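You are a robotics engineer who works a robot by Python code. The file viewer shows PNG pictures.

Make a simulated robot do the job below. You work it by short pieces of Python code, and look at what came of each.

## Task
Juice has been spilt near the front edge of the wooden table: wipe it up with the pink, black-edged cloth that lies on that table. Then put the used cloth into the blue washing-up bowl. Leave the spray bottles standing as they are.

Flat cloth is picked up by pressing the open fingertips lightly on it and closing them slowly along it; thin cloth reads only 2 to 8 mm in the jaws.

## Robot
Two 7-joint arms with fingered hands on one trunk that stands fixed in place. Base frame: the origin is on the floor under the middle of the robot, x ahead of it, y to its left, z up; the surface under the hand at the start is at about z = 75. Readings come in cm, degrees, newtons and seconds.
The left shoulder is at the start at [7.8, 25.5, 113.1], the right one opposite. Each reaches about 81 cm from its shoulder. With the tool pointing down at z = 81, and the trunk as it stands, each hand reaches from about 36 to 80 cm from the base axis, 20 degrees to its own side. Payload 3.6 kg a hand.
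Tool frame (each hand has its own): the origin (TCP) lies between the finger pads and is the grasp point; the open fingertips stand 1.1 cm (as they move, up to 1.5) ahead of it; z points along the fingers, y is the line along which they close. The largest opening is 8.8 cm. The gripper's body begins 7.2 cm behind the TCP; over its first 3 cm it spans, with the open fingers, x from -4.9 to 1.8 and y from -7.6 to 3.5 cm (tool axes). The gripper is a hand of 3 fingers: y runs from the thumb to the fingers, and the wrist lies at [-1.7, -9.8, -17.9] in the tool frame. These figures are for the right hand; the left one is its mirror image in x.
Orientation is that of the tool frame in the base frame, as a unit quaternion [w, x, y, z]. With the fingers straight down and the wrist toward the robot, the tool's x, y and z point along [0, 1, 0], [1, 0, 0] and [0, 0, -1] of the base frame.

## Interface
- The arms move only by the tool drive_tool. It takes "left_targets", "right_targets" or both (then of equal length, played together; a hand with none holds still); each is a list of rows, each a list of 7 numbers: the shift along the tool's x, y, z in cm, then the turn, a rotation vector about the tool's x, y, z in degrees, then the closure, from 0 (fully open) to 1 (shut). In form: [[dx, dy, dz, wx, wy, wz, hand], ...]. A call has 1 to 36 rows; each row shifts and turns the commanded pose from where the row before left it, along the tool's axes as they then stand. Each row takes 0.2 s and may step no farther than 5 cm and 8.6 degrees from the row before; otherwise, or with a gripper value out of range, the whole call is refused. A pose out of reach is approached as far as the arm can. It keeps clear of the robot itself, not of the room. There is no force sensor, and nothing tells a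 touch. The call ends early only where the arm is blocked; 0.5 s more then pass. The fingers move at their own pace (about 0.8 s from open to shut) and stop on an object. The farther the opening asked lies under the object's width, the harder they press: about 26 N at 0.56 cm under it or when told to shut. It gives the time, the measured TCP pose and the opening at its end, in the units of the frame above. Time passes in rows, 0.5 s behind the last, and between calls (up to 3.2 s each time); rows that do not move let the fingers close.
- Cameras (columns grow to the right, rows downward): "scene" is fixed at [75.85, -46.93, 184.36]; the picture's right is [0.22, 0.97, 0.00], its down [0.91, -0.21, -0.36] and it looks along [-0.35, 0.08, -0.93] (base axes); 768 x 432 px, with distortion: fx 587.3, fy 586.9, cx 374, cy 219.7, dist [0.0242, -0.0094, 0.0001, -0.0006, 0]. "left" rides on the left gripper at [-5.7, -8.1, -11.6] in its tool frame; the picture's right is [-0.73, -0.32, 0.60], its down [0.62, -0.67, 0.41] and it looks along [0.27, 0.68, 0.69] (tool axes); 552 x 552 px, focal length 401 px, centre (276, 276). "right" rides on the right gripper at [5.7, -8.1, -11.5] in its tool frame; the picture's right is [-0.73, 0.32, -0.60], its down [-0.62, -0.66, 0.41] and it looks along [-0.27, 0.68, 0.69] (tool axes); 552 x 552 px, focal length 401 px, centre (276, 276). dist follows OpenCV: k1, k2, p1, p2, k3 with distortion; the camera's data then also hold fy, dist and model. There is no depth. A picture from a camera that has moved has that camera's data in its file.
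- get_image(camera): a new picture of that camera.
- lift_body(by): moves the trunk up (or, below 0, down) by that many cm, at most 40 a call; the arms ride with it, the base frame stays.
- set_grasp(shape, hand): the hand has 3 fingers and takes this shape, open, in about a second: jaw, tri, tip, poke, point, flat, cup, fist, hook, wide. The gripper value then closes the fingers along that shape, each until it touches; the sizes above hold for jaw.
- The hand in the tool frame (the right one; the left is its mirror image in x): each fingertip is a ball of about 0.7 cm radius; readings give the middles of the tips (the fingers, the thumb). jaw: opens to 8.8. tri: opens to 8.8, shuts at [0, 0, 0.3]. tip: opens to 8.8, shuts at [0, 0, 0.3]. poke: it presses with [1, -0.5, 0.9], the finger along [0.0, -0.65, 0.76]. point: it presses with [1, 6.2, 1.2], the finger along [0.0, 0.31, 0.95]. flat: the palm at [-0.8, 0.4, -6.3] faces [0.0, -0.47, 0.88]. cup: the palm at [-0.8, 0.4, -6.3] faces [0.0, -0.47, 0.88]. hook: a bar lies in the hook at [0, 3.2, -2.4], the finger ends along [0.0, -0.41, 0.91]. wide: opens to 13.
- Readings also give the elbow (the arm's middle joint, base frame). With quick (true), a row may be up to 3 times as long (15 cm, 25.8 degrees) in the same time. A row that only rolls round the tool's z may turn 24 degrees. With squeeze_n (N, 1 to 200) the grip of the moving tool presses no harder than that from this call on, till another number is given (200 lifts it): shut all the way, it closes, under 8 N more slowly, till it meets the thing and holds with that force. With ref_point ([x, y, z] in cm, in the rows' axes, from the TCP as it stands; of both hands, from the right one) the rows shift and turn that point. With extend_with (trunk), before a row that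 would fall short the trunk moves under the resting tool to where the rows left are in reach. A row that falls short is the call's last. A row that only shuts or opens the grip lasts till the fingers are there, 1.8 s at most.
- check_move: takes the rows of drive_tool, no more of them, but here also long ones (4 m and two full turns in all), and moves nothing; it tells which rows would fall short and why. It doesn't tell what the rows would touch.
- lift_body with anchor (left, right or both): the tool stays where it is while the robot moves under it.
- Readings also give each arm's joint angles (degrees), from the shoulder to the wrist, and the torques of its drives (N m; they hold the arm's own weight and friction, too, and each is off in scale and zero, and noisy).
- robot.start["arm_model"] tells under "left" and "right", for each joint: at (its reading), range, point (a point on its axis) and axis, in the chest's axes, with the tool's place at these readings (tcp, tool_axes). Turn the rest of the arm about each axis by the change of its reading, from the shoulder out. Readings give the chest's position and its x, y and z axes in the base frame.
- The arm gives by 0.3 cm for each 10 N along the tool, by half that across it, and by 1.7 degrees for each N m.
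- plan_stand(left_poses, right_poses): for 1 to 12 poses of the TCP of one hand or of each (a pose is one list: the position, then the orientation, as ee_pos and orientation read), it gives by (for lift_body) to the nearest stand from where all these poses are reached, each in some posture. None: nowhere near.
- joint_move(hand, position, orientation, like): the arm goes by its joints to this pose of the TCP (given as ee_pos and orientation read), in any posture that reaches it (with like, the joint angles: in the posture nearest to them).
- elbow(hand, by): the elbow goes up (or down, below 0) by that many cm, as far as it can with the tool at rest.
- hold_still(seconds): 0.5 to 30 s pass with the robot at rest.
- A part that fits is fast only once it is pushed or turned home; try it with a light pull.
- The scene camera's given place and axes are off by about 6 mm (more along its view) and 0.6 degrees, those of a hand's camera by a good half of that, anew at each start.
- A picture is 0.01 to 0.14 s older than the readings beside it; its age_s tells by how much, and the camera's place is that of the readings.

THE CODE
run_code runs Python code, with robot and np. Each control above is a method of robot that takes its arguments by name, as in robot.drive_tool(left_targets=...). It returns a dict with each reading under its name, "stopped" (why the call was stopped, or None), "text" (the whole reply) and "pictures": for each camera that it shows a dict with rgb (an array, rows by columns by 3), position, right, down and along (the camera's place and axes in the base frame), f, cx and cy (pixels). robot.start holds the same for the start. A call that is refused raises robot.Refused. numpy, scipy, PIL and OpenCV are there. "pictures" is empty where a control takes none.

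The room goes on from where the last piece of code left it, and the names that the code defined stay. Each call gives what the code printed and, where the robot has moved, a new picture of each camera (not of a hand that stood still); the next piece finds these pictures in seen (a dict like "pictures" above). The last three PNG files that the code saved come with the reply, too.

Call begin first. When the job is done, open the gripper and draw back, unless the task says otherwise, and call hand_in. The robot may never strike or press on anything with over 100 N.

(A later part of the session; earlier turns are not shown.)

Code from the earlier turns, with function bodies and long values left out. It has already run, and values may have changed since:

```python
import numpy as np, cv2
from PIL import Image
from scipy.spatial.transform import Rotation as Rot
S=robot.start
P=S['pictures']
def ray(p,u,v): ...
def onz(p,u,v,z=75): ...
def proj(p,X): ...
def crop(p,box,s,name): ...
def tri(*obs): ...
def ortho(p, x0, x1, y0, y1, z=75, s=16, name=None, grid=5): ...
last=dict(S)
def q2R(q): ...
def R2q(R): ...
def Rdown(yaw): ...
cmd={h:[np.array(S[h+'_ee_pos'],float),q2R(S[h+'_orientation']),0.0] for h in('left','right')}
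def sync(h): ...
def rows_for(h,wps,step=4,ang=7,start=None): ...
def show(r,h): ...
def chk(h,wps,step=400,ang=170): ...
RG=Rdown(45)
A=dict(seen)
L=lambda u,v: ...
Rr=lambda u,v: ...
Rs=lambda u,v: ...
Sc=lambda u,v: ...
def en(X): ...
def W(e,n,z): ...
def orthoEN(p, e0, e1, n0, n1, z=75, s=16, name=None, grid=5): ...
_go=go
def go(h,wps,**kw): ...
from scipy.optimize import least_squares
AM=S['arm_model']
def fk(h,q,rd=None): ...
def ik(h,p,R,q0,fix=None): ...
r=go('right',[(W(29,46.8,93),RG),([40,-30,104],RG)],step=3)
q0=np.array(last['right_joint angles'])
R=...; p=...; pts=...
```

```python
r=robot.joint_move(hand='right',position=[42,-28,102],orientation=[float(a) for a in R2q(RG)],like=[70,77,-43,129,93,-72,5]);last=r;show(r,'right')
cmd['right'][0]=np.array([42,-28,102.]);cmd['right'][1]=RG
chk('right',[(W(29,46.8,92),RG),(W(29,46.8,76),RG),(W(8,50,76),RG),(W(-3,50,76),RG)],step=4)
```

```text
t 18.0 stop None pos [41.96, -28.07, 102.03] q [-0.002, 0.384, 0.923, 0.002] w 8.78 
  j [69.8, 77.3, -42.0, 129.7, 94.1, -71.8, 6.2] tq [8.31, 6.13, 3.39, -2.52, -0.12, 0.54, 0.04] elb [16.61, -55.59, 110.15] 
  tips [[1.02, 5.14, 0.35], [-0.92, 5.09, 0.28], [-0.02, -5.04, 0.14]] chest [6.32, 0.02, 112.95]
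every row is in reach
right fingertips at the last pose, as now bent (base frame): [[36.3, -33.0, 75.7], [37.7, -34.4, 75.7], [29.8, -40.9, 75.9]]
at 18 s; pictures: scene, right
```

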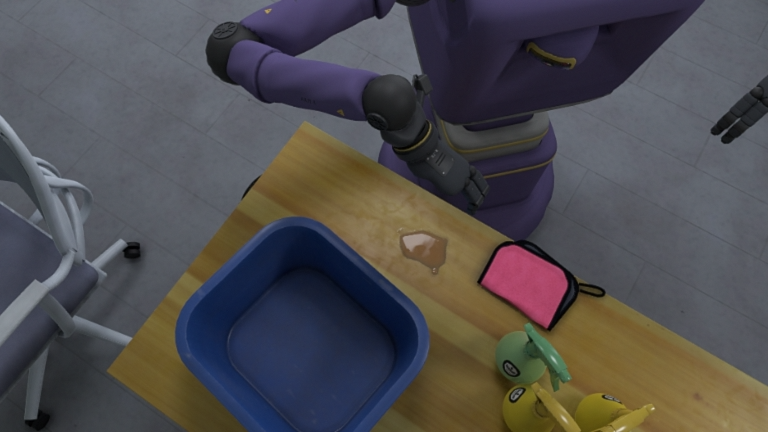

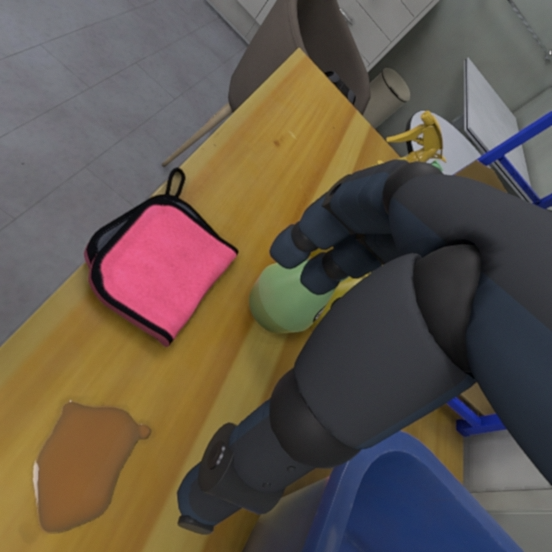

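```python
r=go('right',[(W(29,46.8,92),RG)],step=3)
r=go('right',[(W(29,46.8,79),RG)],step=2)
r=robot.hold_still(seconds=0.5);show(r,'right');last=r
def pic(c): return robot.get_image(camera=c)['pictures'][c]
pl=pic('left');crop(pl,(260,60,500,330),4,'a.png')
```

```text
t 20.0 stop None pos [53.7, -12.33, 92.04] q [0.0, 0.383, 0.924, 0.0] w 8.78 
  j [70.6, 38.6, -58.1, 107.9, 62.7, -72.6, 15.2] tq [14.89, 3.37, 3.93, 0.65, -0.23, 0.59, 0.15] elb [31.51, -42.74, 101.93] 
  tips [[1.02, 5.14, 0.35], [-0.92, 5.09, 0.28], [-0.02, -5.04, 0.14]] chest [6.37, 0.02, 112.98]
  err [ 0.04 -0.05  0.04]
t 21.8 stop None pos [53.79, -12.36, 79.0] q [0.0, 0.383, 0.924, 0.001] w 8.78 
  j [57.4, 37.3, -63.5, 100.0, 52.0, -57.2, 10.7] tq [14.55, 4.23, 3.57, 1.89, -0.14, 0.49, 0.15] elb [28.41, -42.35, 96.86] 
  tips [[1.02, 5.14, 0.35], [-0.92, 5.09, 0.28], [-0.02, -5.04, 0.14]] chest [6.3, -0.0, 113.13]
  err [ 0.13 -0.08  0.  ]
t 22.3 stop None pos [53.78, -12.38, 79.01] q [0.0, 0.383, 0.924, 0.001] w 8.78 
  j [57.4, 37.4, -63.5, 100.0, 52.0, -57.3, 10.7] tq [15.2, 4.22, 3.64, 1.67, -0.07, 0.52, 0.1] elb [28.41, -42.35, 96.86] 
  tips [[1.02, 5.14, 0.35], [-0.92, 5.09, 0.28], [-0.02, -5.04, 0.14]] chest [6.3, -0.0, 113.13]
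at 22 s; pictures: scene, right, a.png
```

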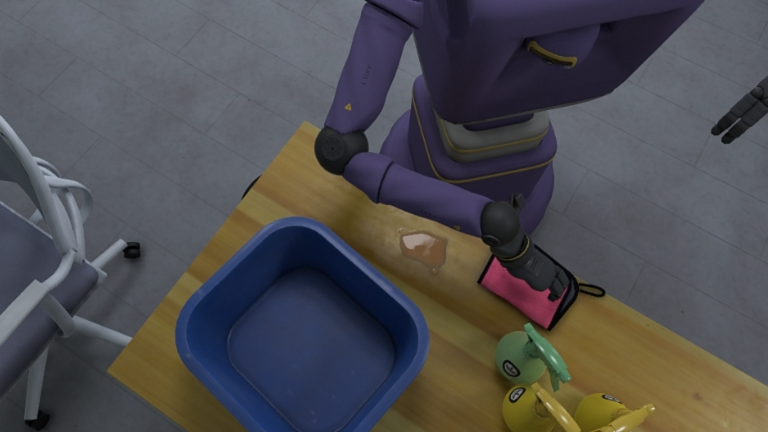

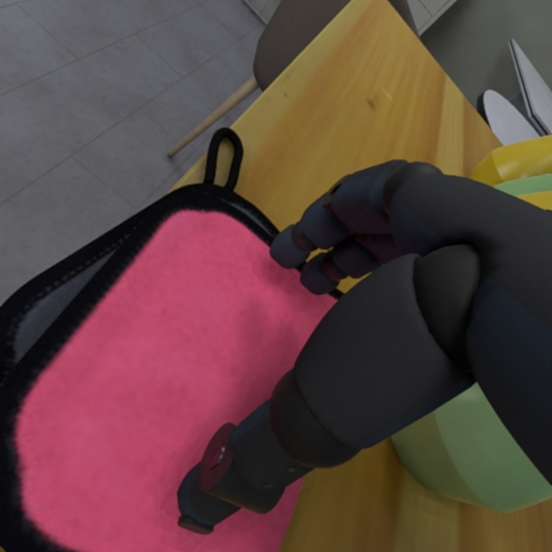

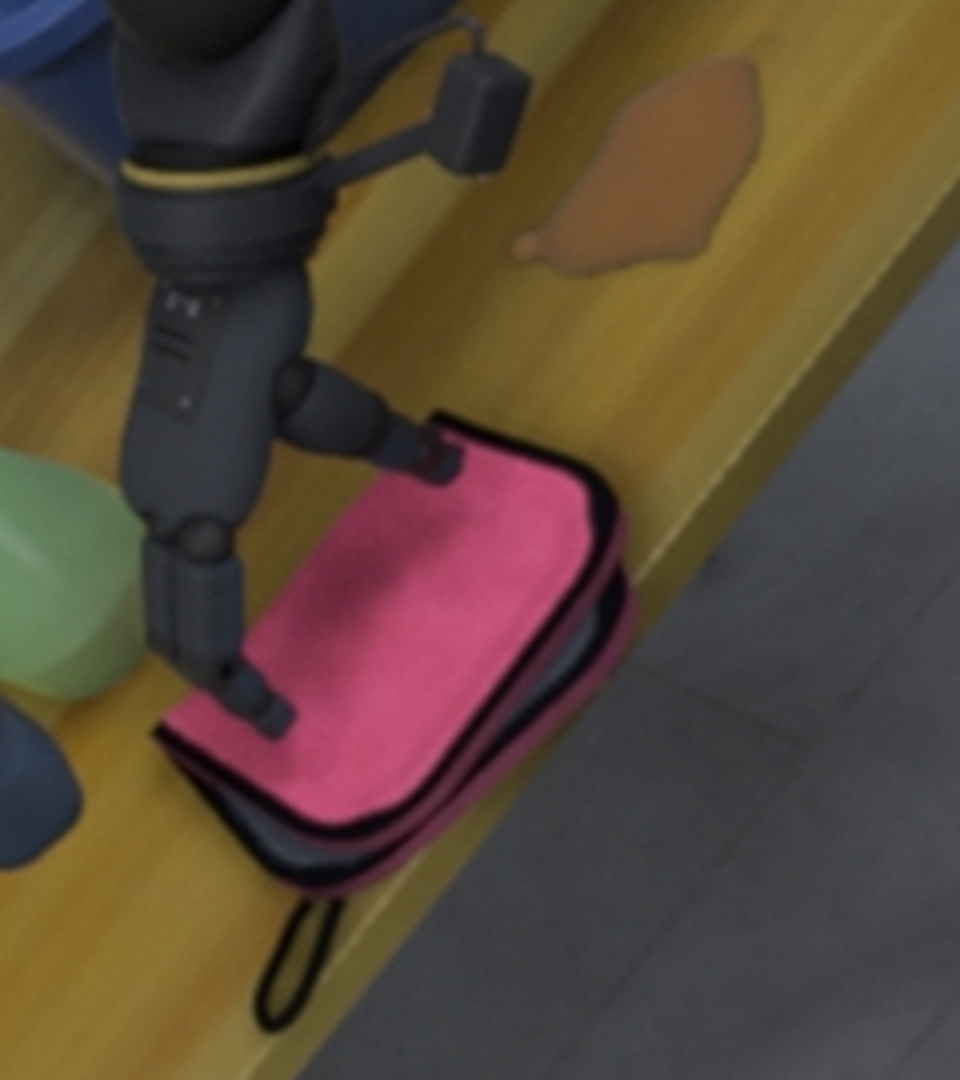

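```python
r=robot.elbow(hand='right',by=6);last=r;show(r,'right')
def brief(r,h='right'):
    print(en(r[h+'_ee_pos']),r[h+'_ee_pos'][2],'cmdz',round(cmd[h][0][2],2),'rot',np.degrees((cmd[h][1].inv()*q2R(r[h+'_orientation'])).as_rotvec()).round(1),'w',r[h+'_gripper_width'],r[h+'_joint torques'],r[h+'_fingertips'])
for z in (78,77.5,77.1,76.8,76.5):
    r=go('right',[(W(29,46.8,z),RG,None,2)],verbose=False);brief(r)
pl=pic('left');crop(pl,(280,130,440,300),6,'a.png')
```

```text
t 23.4 stop None pos [53.81, -12.35, 78.98] q [0.0, 0.383, 0.924, 0.001] w 8.78 
  j [72.9, 40.7, -84.7, 100.0, 56.0, -46.3, 20.8] tq [14.88, 3.39, 4.16, 0.75, -0.04, 0.46, 0.04] elb [30.68, -43.7, 101.93] 
  tips [[1.02, 5.14, 0.35], [-0.92, 5.09, 0.28], [-0.02, -5.04, 0.14]] chest [6.31, 0.01, 113.13]
[29.1 46.9 77.8] 77.85 cmdz 78.0 rot [-0.1  0.   0.2] w 8.78 [15.62, 2.95, 3.95, 0.75, -0.19, 0.53, 0.11] [[1.02, 5.14, 0.35], [-0.92, 5.09, 0.28], [-0.02, -5.04, 0.14]]
[29.  46.7 77.5] 77.49 cmdz 77.5 rot [-0.1  0.   0.2] w 8.78 [15.18, 2.43, 3.84, 0.37, -0.21, 0.55, 0.11] [[1.02, 5.14, 0.35], [-0.92, 5.09, 0.28], [-0.02, -5.04, 0.14]]
[29.  46.9 77. ] 77.04 cmdz 77.1 rot [-0.1  0.   0.2] w 8.78 [14.96, 2.3, 3.84, 0.43, -0.08, 0.55, 0.05] [[1.02, 5.14, 0.35], [-0.92, 5.09, 0.28], [-0.02, -5.04, 0.14]]
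[29.1 46.7 76.7] 76.71 cmdz 76.8 rot [-0.1  0.   0. ] w 8.78 [14.55, 2.3, 3.63, 0.38, -0.16, 0.54, 0.08] [[1.02, 5.14, 0.35], [-0.92, 5.09, 0.28], [0.01, -5.22, 0.13]]
[29.  46.9 76.6] 76.63 cmdz 76.5 rot [-0.3 -0.   0. ] w 8.78 [13.58, 3.71, 3.09, 0.03, -0.18, 0.33, 0.03] [[1.02, 5.14, 0.35], [-0.92, 5.09, 0.28], [0.07, -5.11, 0.08]]
at 27 s; pictures: scene, right, a.png
```

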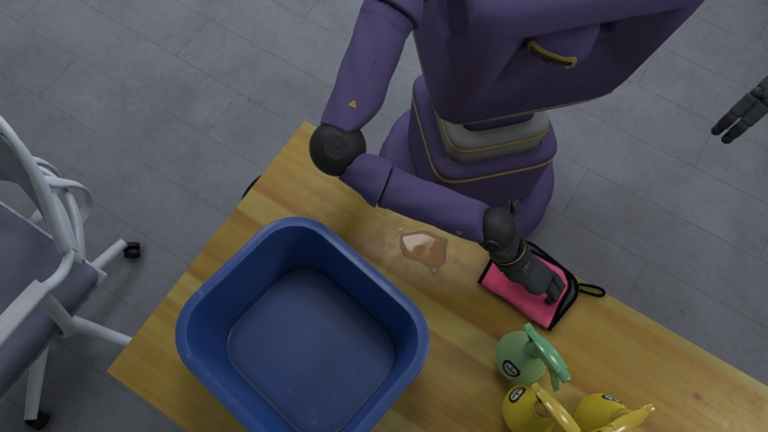

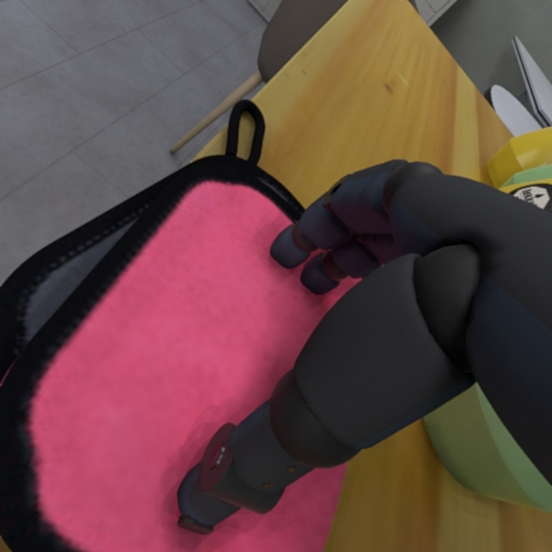

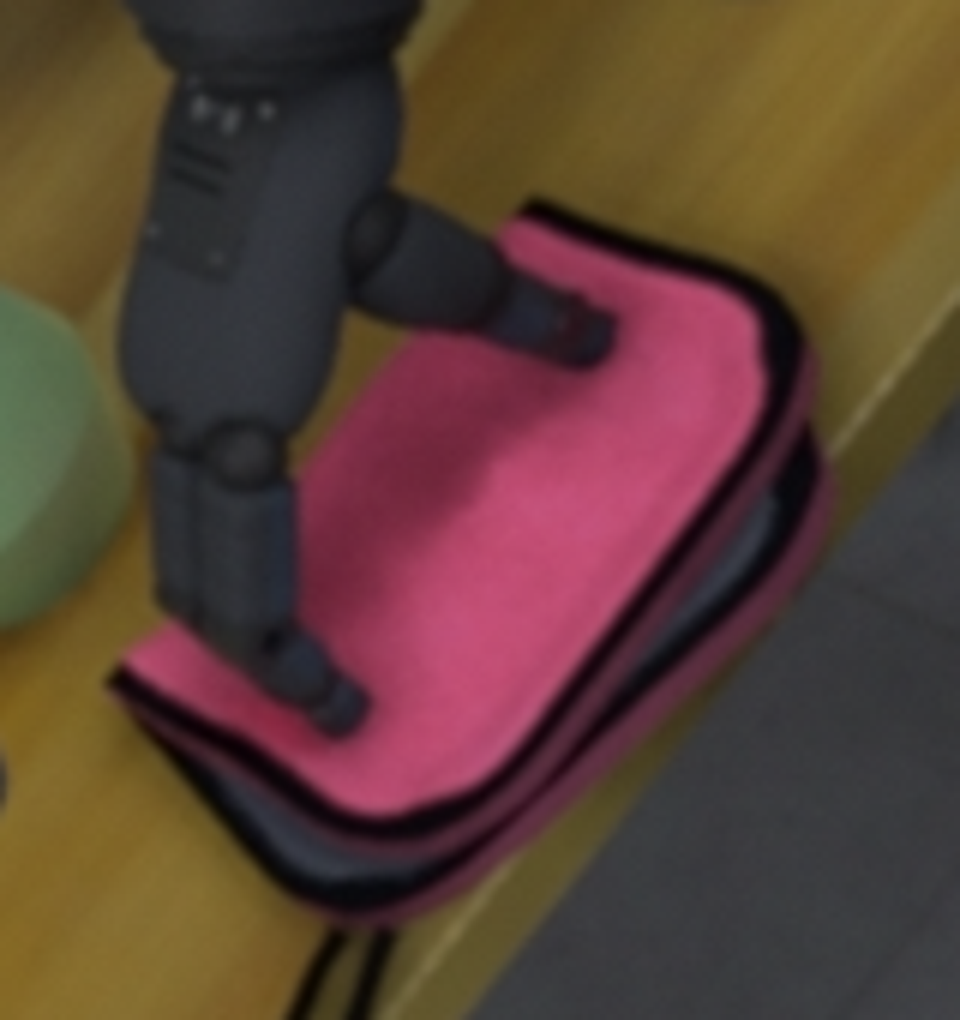

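```python
r=go('right',[(W(29,46.8,76.3),RG,None,2)],verbose=False);brief(r)
for g in (0.25,0.5,0.75,1.0):
    r=go('right',[(None,None,g,5)],verbose=False);brief(r)
pl=pic('left');crop(pl,(280,130,440,300),6,'a.png')
```

```text
[29.  46.8 76.5] 76.47 cmdz 76.3 rot [-0.5 -0.   0.2] w 8.08 [11.92, 3.61, 2.55, 0.25, -0.06, 0.09, 0.09] [[1.02, 5.14, 0.35], [-0.92, 5.09, 0.28], [0.01, -5.23, 0.1]]
[29.2 46.9 76.6] 76.55 cmdz 76.3 rot [-0.6  0.   0.2] w 2.76 [12.0, 4.22, 1.95, -0.15, 0.04, -0.13, 0.02] [[0.96, 2.21, 0.16], [-0.94, 2.29, 0.2], [0.1, -0.9, -0.03]]
[29.2 46.9 76.5] 76.54 cmdz 76.3 rot [-0.4 -0.1  0.2] w 2.15 [12.24, 4.22, 2.11, 0.18, 0.05, -0.01, 0.07] [[1.01, 1.71, 0.19], [-0.99, 1.75, 0.23], [0.1, -0.9, -0.03]]
[29.  47.  76.5] 76.53 cmdz 76.3 rot [-0.4 -0.1  0.2] w 1.93 [11.58, 3.48, 2.04, -0.29, -0.1, 0.09, 0.04] [[1.02, 1.6, 0.16], [-0.98, 1.53, 0.25], [-0.03, -1.28, 0.11]]
[29.  47.  76.5] 76.53 cmdz 76.3 rot [-0.5 -0.   0.2] w 1.04 [11.86, 4.05, 1.95, -0.38, -0.05, 0.03, 0.02] [[1.03, 1.17, 0.19], [-0.96, 1.21, 0.31], [0.1, -0.75, 0.14]]
at 41 s; pictures: scene, right, a.png
```

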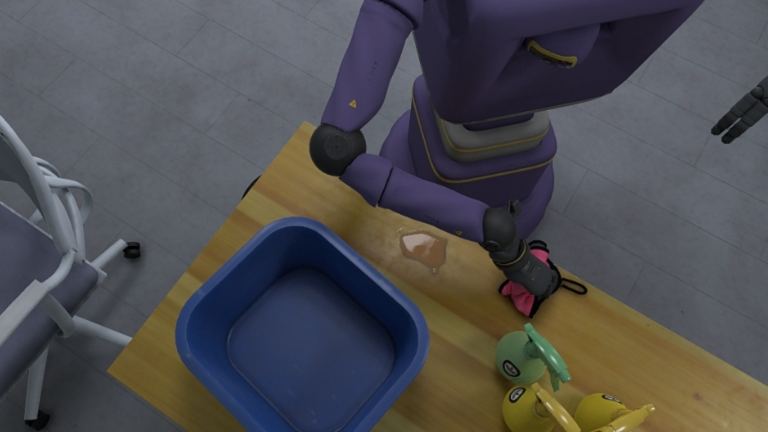

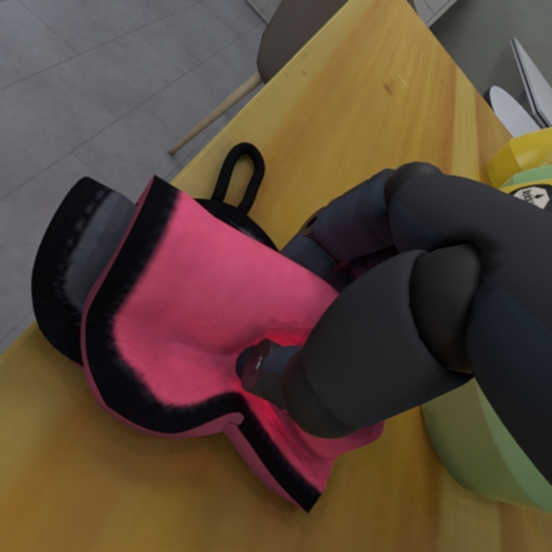

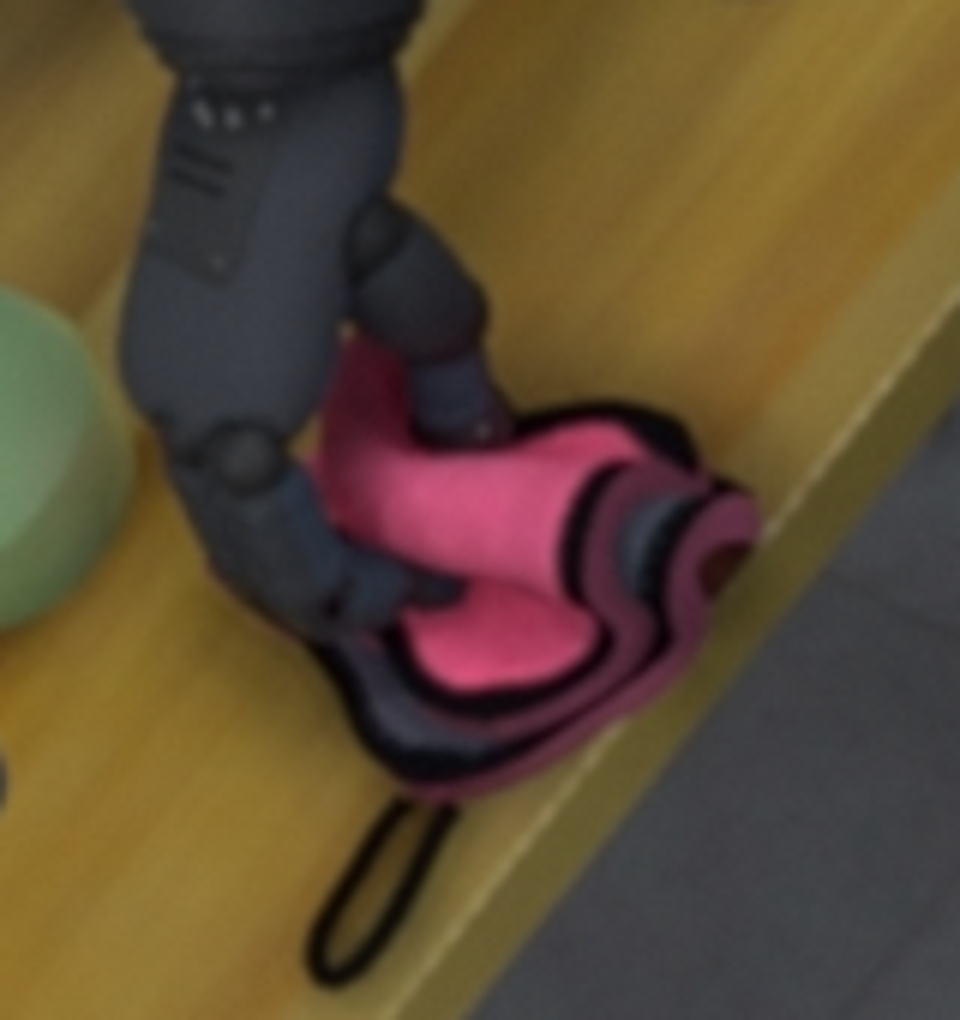

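```python
r=go('right',[(W(24,48,76.5),RG),(W(19.5,50.3,76.4),RG)],step=1,verbose=False);brief(r)
pl=pic('left');crop(pl,(300,50,480,260),5,'a.png')
```

```text
[19.6 50.2 76.6] 76.58 cmdz 76.4 rot [-0.4  0.2 -0.1] w 0.95 [10.56, 6.17, 2.16, -0.89, 0.01, -0.07, -0.06] [[1.03, 1.17, 0.19], [-0.96, 1.21, 0.31], [0.1, -0.75, 0.14]]
at 44 s; pictures: scene, right, a.png
```

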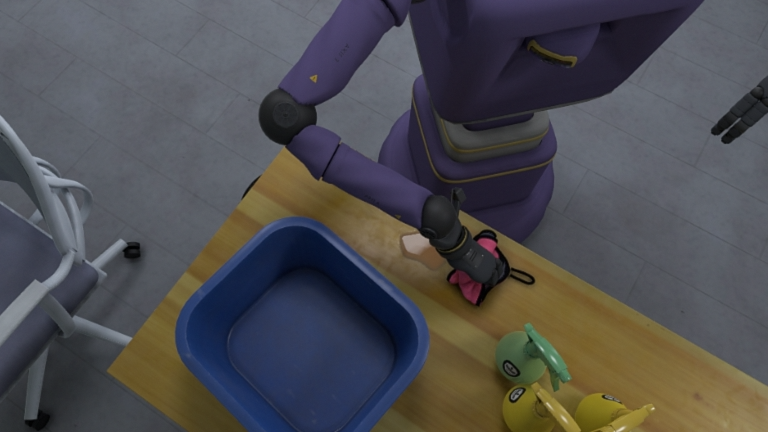

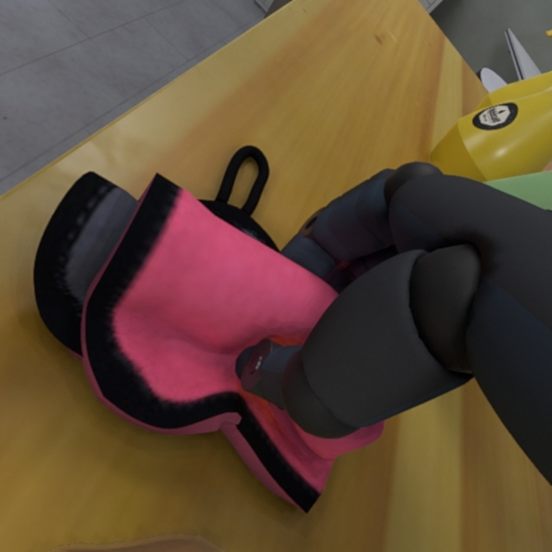

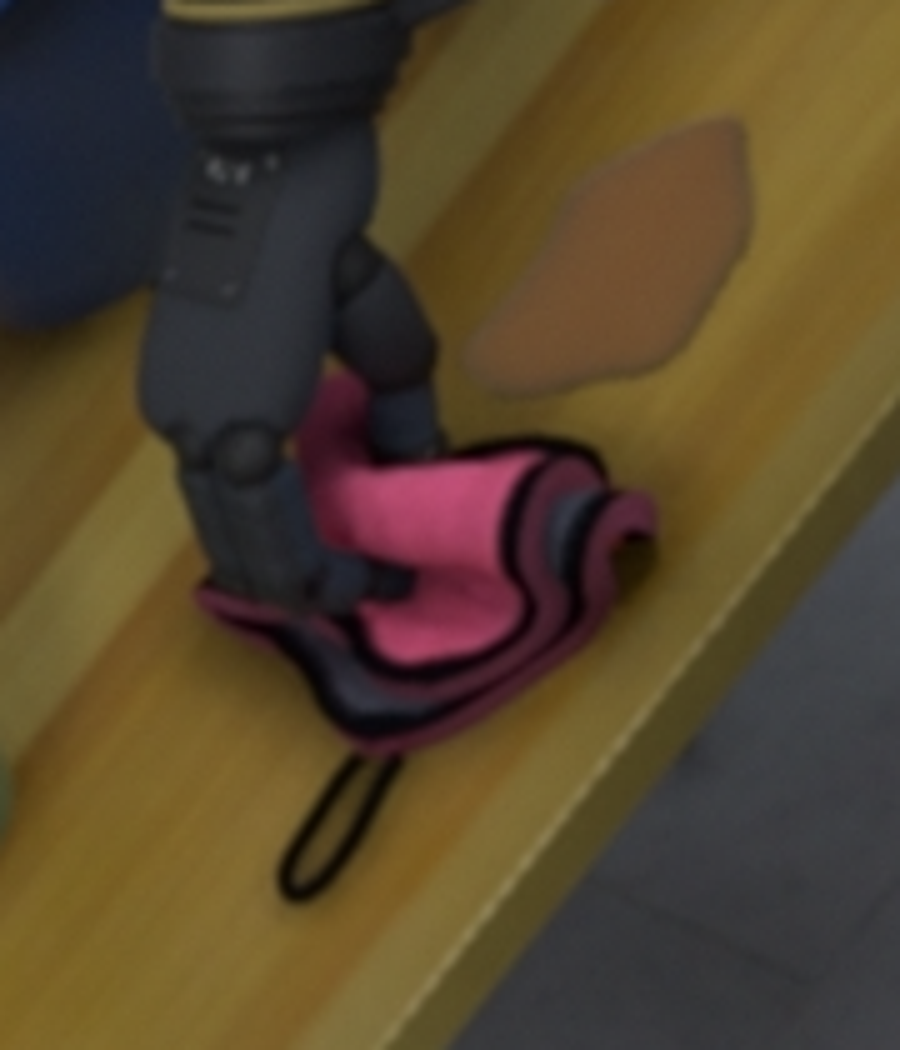

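```python
r=go('right',[(W(9,50.3,76.4),RG)],step=0.4,verbose=False);brief(r)
pl=pic('left');crop(pl,(330,20,510,230),5,'a.png')
r=go('right',[(W(0,50.3,76.4),RG)],step=0.4,verbose=False);brief(r);show(r,'right')
pl=pic('left');crop(pl,(330,20,510,230),5,'b.png')
```

```text
[ 9.2 50.2 76.6] 76.55 cmdz 76.4 rot [-0.5 -0.   0.1] w 0.95 [6.06, 9.02, 1.68, -0.52, -0.03, 0.0, -0.05] [[1.03, 1.17, 0.19], [-0.96, 1.21, 0.31], [0.1, -0.75, 0.14]]
[ 0.  50.2 76.6] 76.65 cmdz 76.4 rot [-0.5 -0.   0.1] w 0.95 [3.11, 11.17, 1.41, -1.3, -0.08, -0.06, -0.06] [[1.03, 1.17, 0.19], [-0.96, 1.21, 0.31], [0.1, -0.75, 0.14]]
t 55.0 stop None pos [35.73, -35.28, 76.65] q [0.002, 0.384, 0.924, 0.004] w 0.95 
  j [59.3, 89.9, -90.9, 123.0, 73.1, -19.9, -11.0] tq [3.11, 11.17, 1.41, -1.3, -0.08, -0.06, -0.06] elb [10.16, -56.76, 111.17] 
  tips [[1.03, 1.17, 0.19], [-0.96, 1.21, 0.31], [0.1, -0.75, 0.14]] chest [6.13, 0.02, 113.38]
at 55 s; pictures: scene, right, a.png, b.png
```

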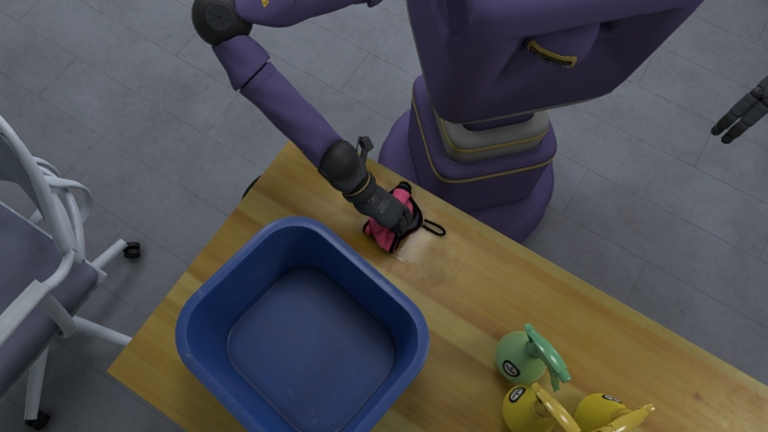

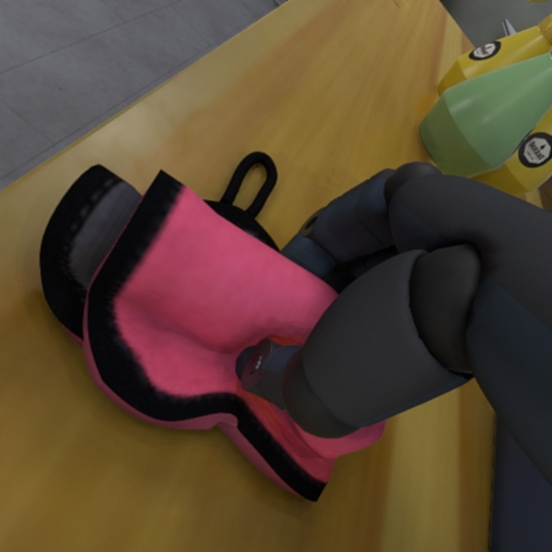

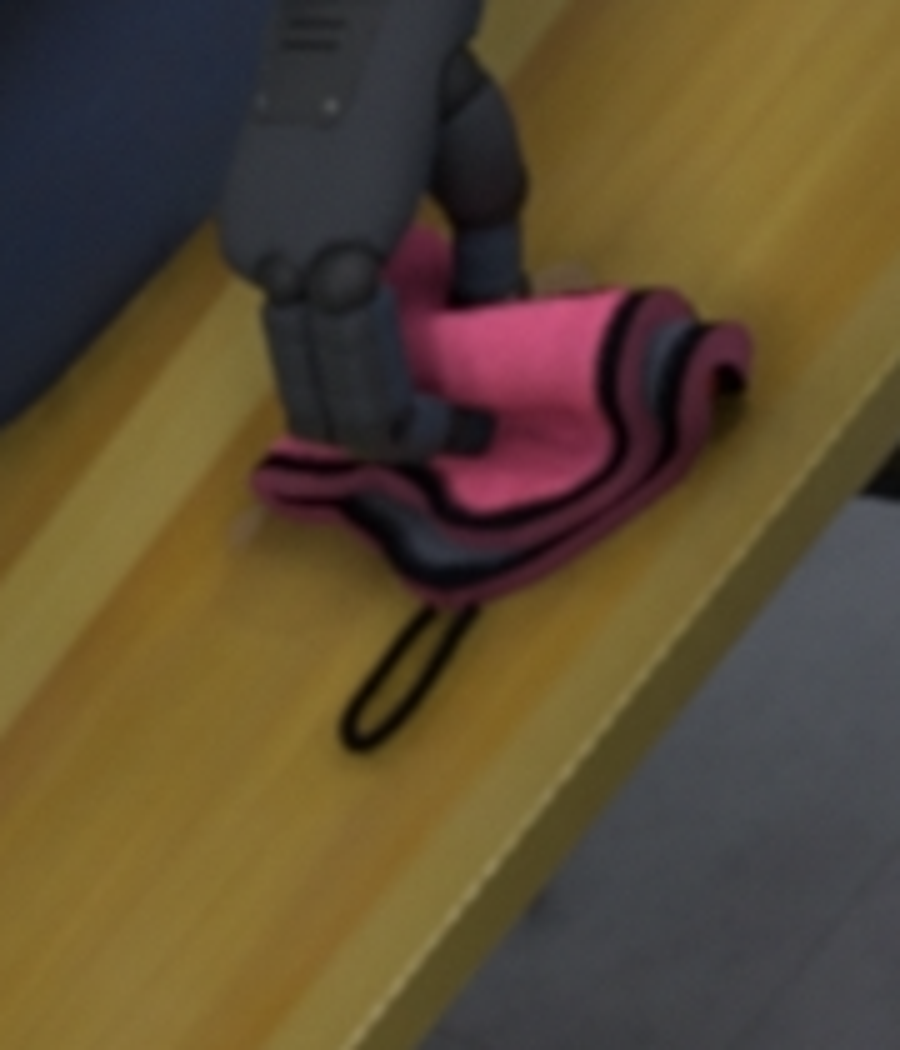

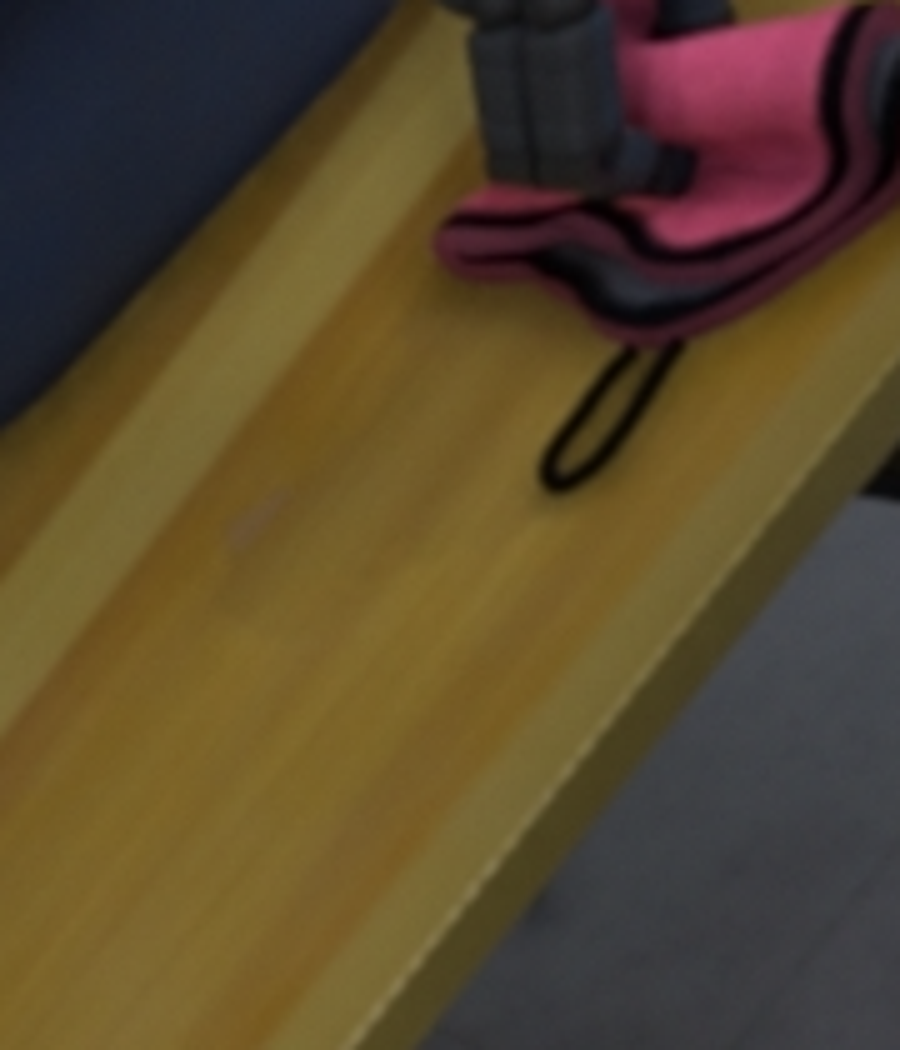

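```python
B=dict(seen);B['left']=pl
a=orthoEN(B['scene'],-10,25,38,62,z=74.9,s=24,grid=5);b=orthoEN(pl,-10,25,38,62,z=74.9,s=24)
Image.fromarray(np.vstack([a,b])).save('a.png')
# rim height: compare rim outline between scene and start right cam
rows=[]
for z in (86,88,90):
    rows.append(np.hstack([orthoEN(P['scene'],-22,22,55,75,z=z,s=11),orthoEN(P['right'],-22,22,55,75,z=z,s=11),orthoEN(A['left'],-22,22,55,75,z=z,s=11)]))
Image.fromarray(np.vstack(rows)).save('b.png')
```

```text
at 55 s; pictures: a.png, b.png
```

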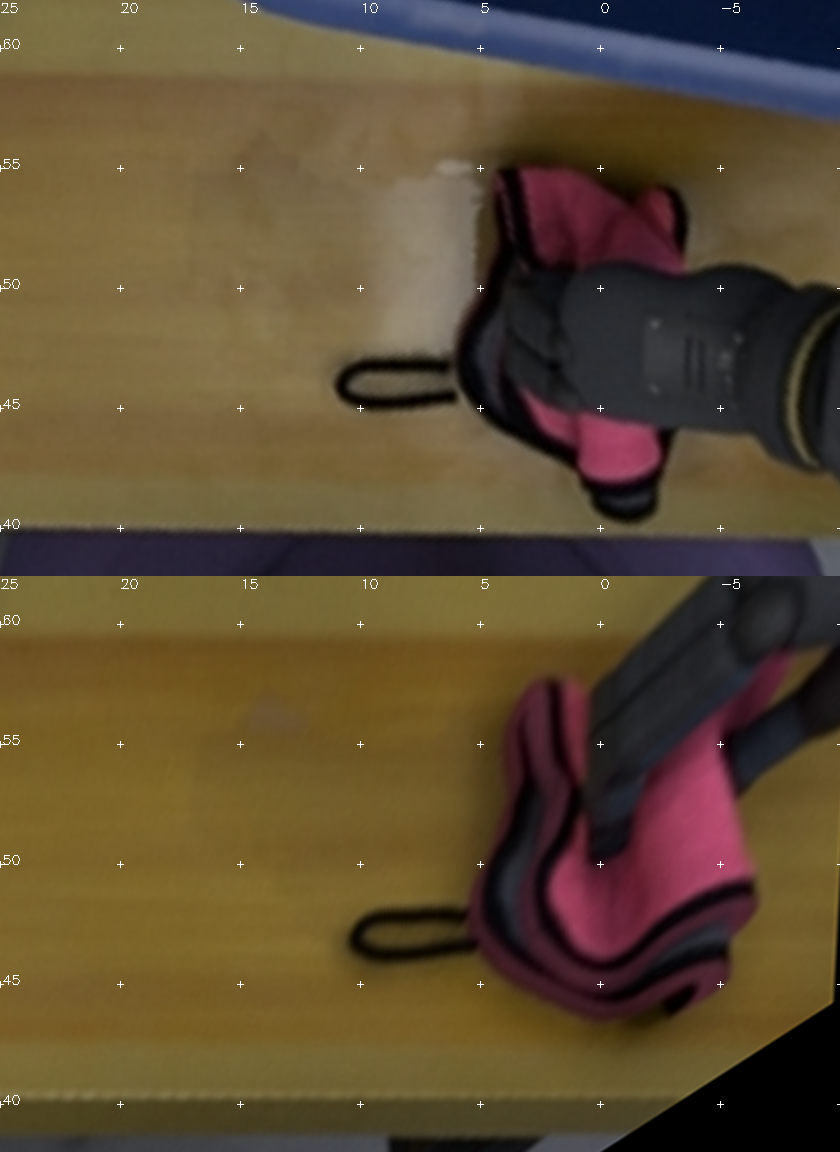

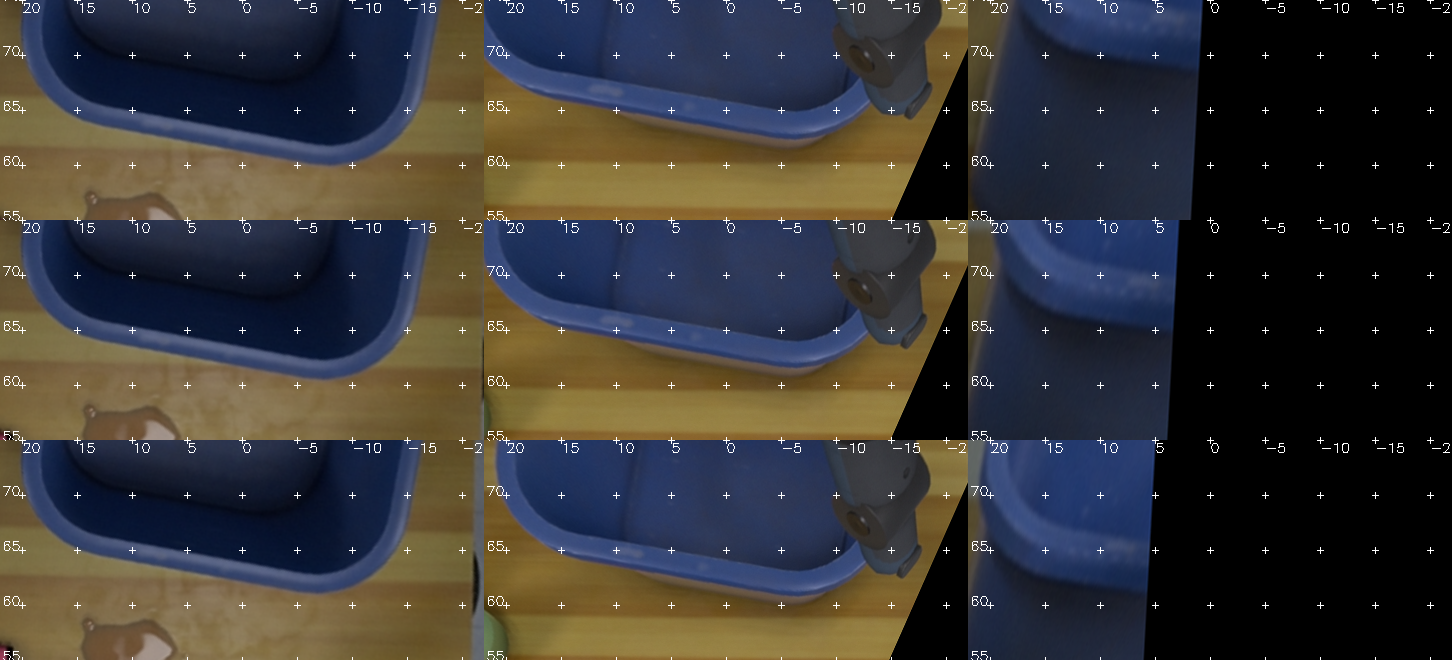

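```python
zw=76.35
r=go('right',[(W(1,53,zw),RG),(W(8,54,zw),RG),(W(19,54,zw),RG)],step=0.5,verbose=False);brief(r)
r=go('right',[(W(19,48.5,zw),RG),(W(0,48.5,zw),RG)],step=0.5,verbose=False);brief(r)
r=go('right',[(W(0,51.3,zw),RG),(W(22,51.3,zw),RG)],step=0.5,verbose=False);brief(r)
pl=pic('left');ps=pic('scene')
a=orthoEN(ps,-10,30,38,62,z=74.9,s=24,grid=5);b=orthoEN(pl,-10,30,38,62,z=74.9,s=24)
Image.fromarray(np.vstack([a,b])).save('a.png')
```

```text
[19.  53.8 76.6] 76.55 cmdz 76.35 rot [-0.2  0.1  0.2] w 0.94 [11.49, 3.67, 2.89, -0.91, -0.21, 0.47, 0.02] [[1.03, 1.17, 0.19], [-0.96, 1.21, 0.31], [0.1, -0.75, 0.14]]
[ 0.3 48.3 76.5] 76.52 cmdz 76.35 rot [-0.6  0.   0. ] w 0.93 [2.07, 11.4, 0.73, -1.21, 0.0, -0.23, -0.06] [[1.03, 1.17, 0.19], [-0.96, 1.21, 0.31], [0.1, -0.75, 0.14]]
[21.9 51.3 76.5] 76.48 cmdz 76.35 rot [-0.3 -0.   0. ] w 0.88 [11.31, 2.87, 2.95, -0.2, -0.19, 0.43, 0.11] [[0.94, 1.08, 0.29], [-0.96, 1.24, 0.28], [0.08, -0.78, 0.17]]
at 86 s; pictures: scene, right, a.png
```

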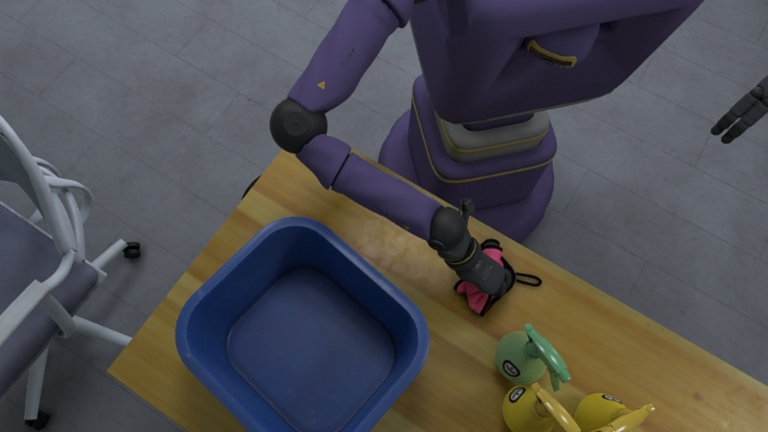

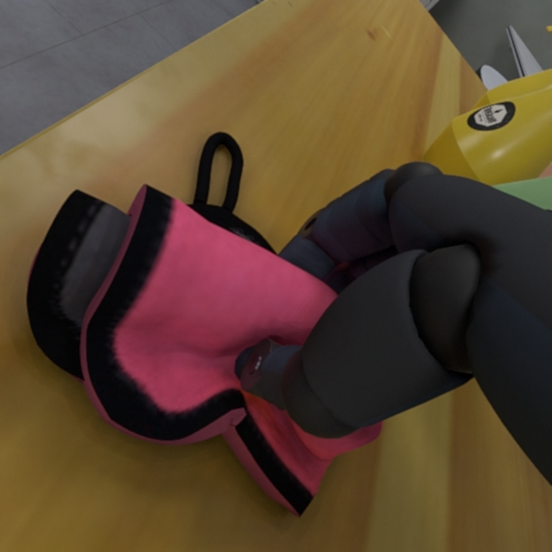

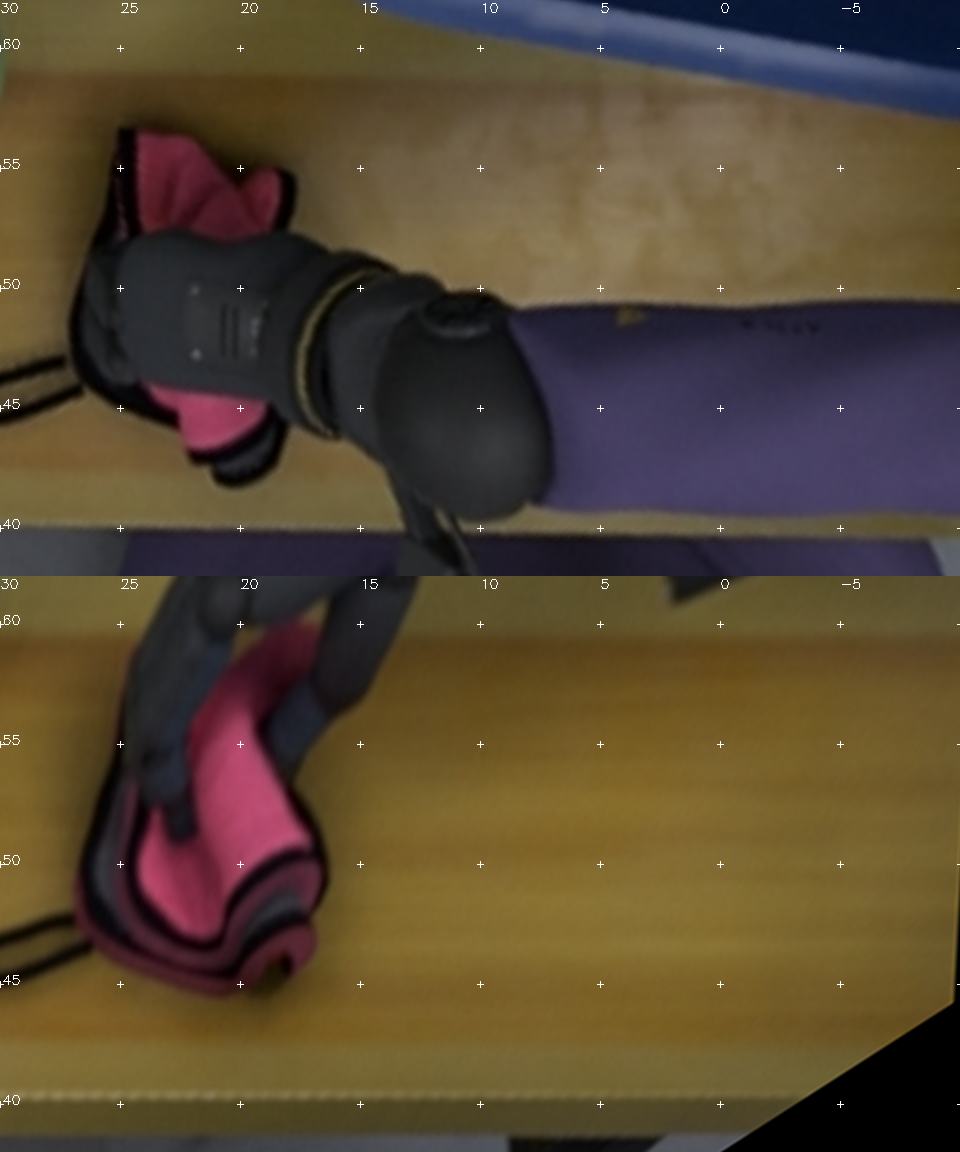

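```python
r=go('right',[(W(21,50.5,81),RG)],step=0.8,verbose=False);brief(r)
r=go('right',[(W(16,48,101),RG)],step=2,verbose=False);brief(r);show(r,'right')
pl=pic('left');ps=pic('scene')
a=orthoEN(ps,-12,32,38,62,z=74.9,s=20,grid=0);b=orthoEN(P['scene'],-12,32,38,62,z=74.9,s=20,grid=5)
Image.fromarray(np.vstack([a,b])).save('a.png')
a=orthoEN(pl,-12,32,38,62,z=74.9,s=20,grid=0);b=orthoEN(A['left'],-12,32,38,62,z=74.9,s=20,grid=5)
Image.fromarray(np.vstack([a,b])).save('b.png')
Image.fromarray(pl['rgb']).save('c.png')
```

```text
[21.1 50.5 81. ] 81.01 cmdz 81.0 rot [-0.1 -0.1  0.2] w 0.69 [13.72, 4.88, 4.03, 0.04, -0.02, 0.53, 0.02] [[0.94, 1.08, 0.29], [-1.08, 1.07, 0.29], [0.17, -0.85, 0.11]]
[ 15.9  47.9 100.9] 100.91 cmdz 101.0 rot [-0.1  0.   0.2] w 0.7 [10.83, 1.05, 3.77, -2.26, -0.16, 0.54, 0.08] [[0.94, 1.08, 0.29], [-1.08, 1.07, 0.29], [0.17, -0.85, 0.11]]
t 91.1 stop None pos [45.28, -22.38, 100.91] q [0.0, 0.384, 0.923, 0.001] w 0.7 
  j [94.0, 67.5, -72.2, 126.5, 86.9, -65.8, 15.7] tq [10.83, 1.05, 3.77, -2.26, -0.16, 0.54, 0.08] elb [22.36, -53.09, 112.48] 
  tips [[0.94, 1.08, 0.29], [-1.08, 1.07, 0.29], [0.17, -0.85, 0.11]] chest [6.23, -0.01, 113.29]
at 91 s; pictures: scene, right, a.png, b.png, c.png
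```

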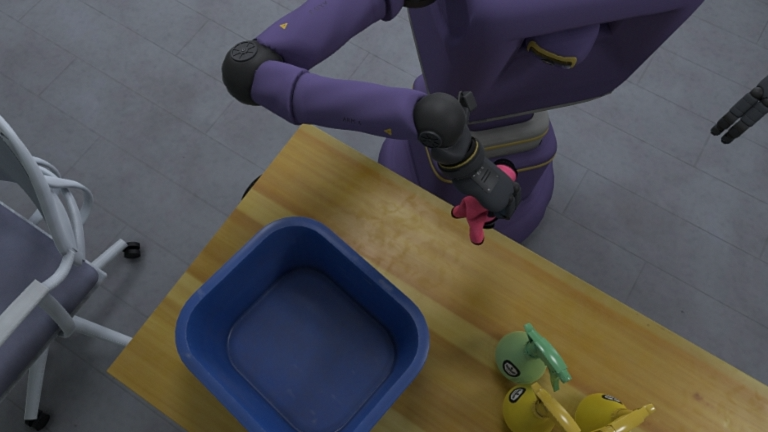

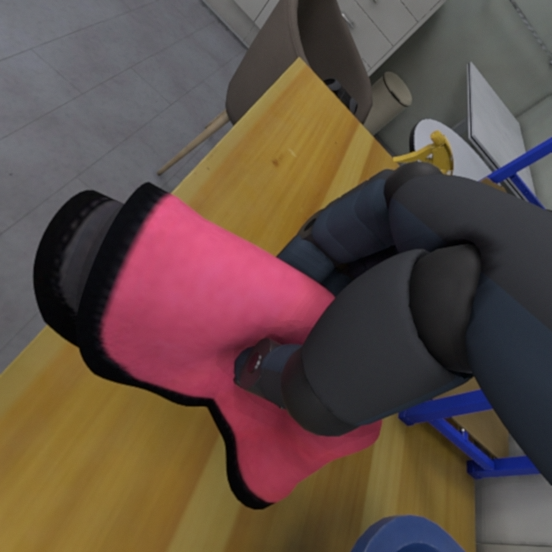

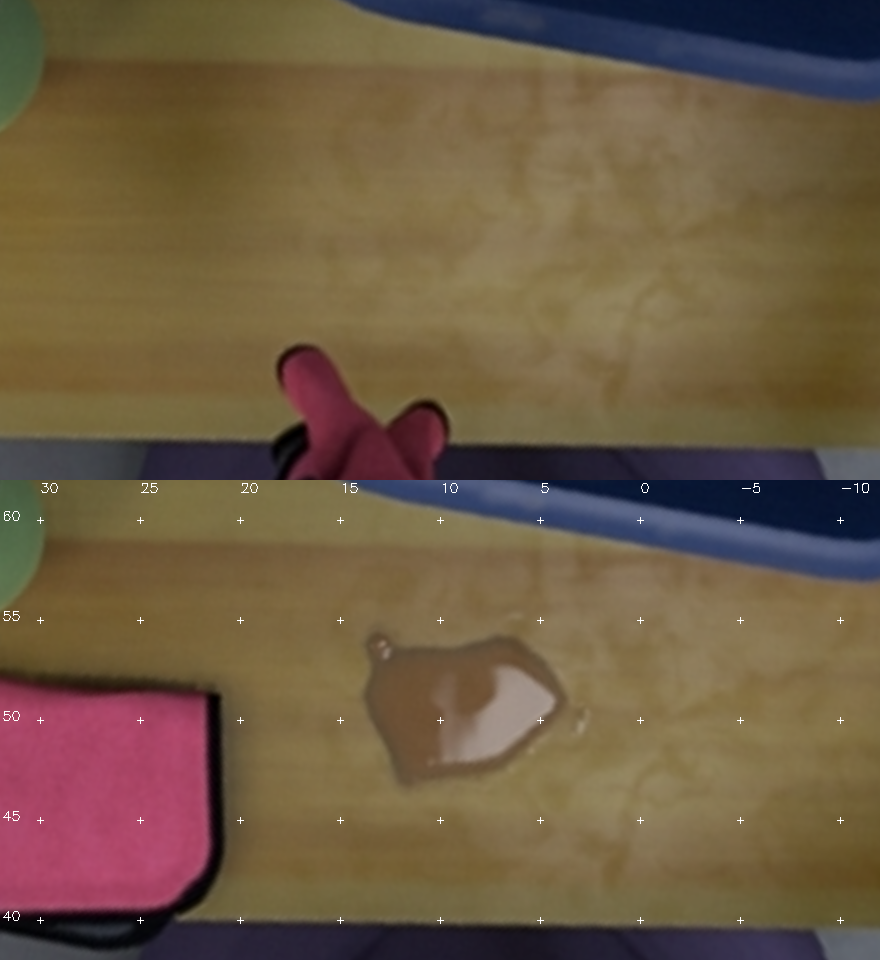

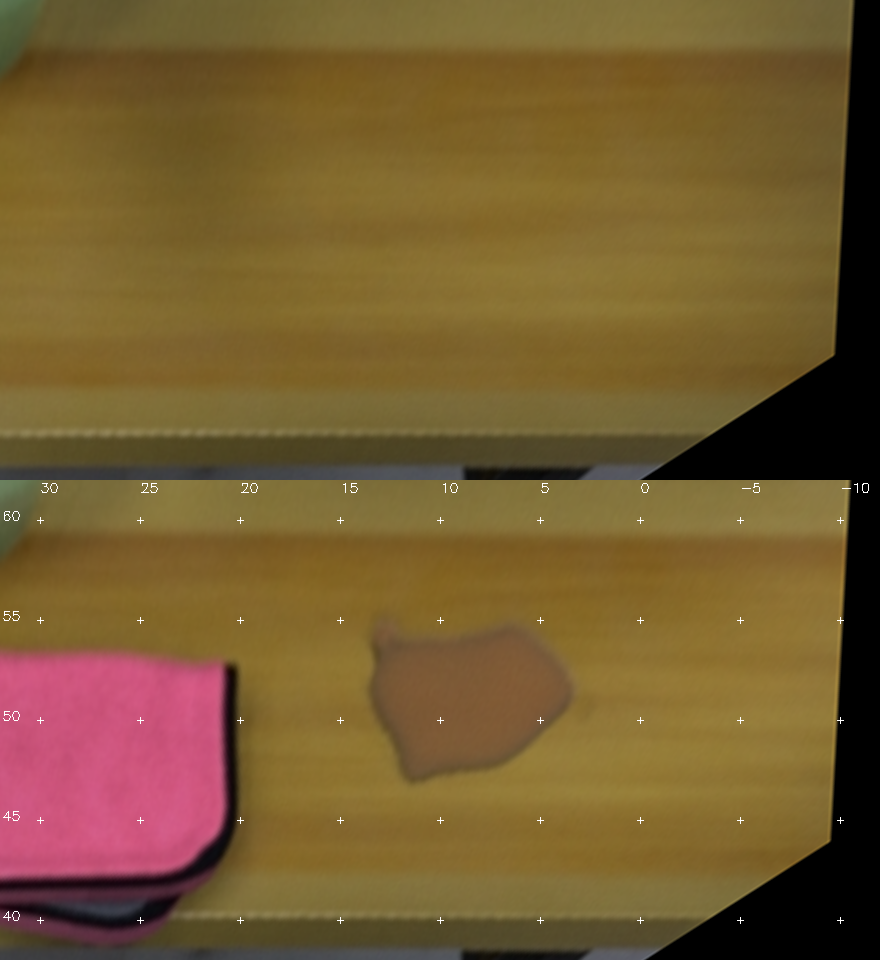

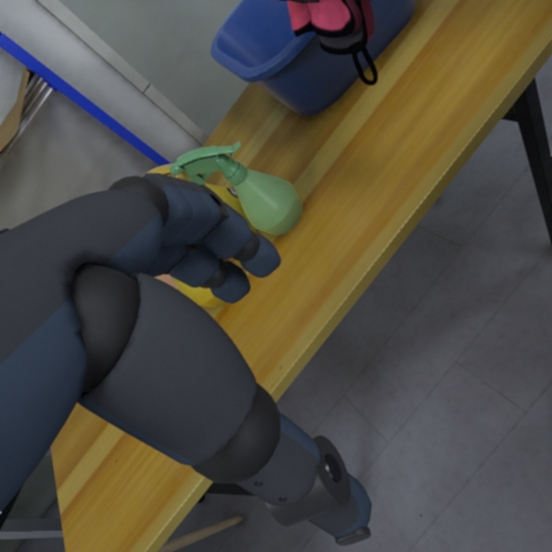

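```python
def dif(p1,p0):
    a=orthoEN(p1,-12,32,38,62,z=74.9,s=20,grid=0).astype(float);b=orthoEN(p0,-12,32,38,62,z=74.9,s=20,grid=0).astype(float)
    d=cv2.GaussianBlur(np.log(a+5)-np.log(b+5),(0,0),3);d-=np.median(d.reshape(-1,3),0)
    return np.clip(128+d*600,0,255).astype('u1')
Image.fromarray(np.vstack([dif(ps,P['scene']),dif(pl,A['left'])])).save('a.png')
orthoEN(ps,-22,28,55,105,z=90,s=14,name='b.png')
for yaw in (45,20,0):
    print(yaw);chk('right',[(W(8,58,104),RG),(W(4,78,104),Rdown(yaw)),(W(4,78,82),Rdown(yaw))],step=4,ang=7)
```

```text
45
every row is in reach
right fingertips at the last pose, as now bent (base frame): [[58.3, -50.5, 81.6], [59.8, -51.9, 81.6], [57.6, -52.6, 81.8]]
20
every row is in reach
right fingertips at the last pose, as now bent (base frame): [[59.0, -50.7, 81.6], [59.6, -52.5, 81.6], [57.4, -52.2, 81.8]]
0
every row is in reach
right fingertips at the last pose, as now bent (base frame): [[59.4, -51.0, 81.6], [59.4, -53.0, 81.6], [57.4, -51.9, 81.8]]
at 95 s; pictures: scene, a.png, b.png
```

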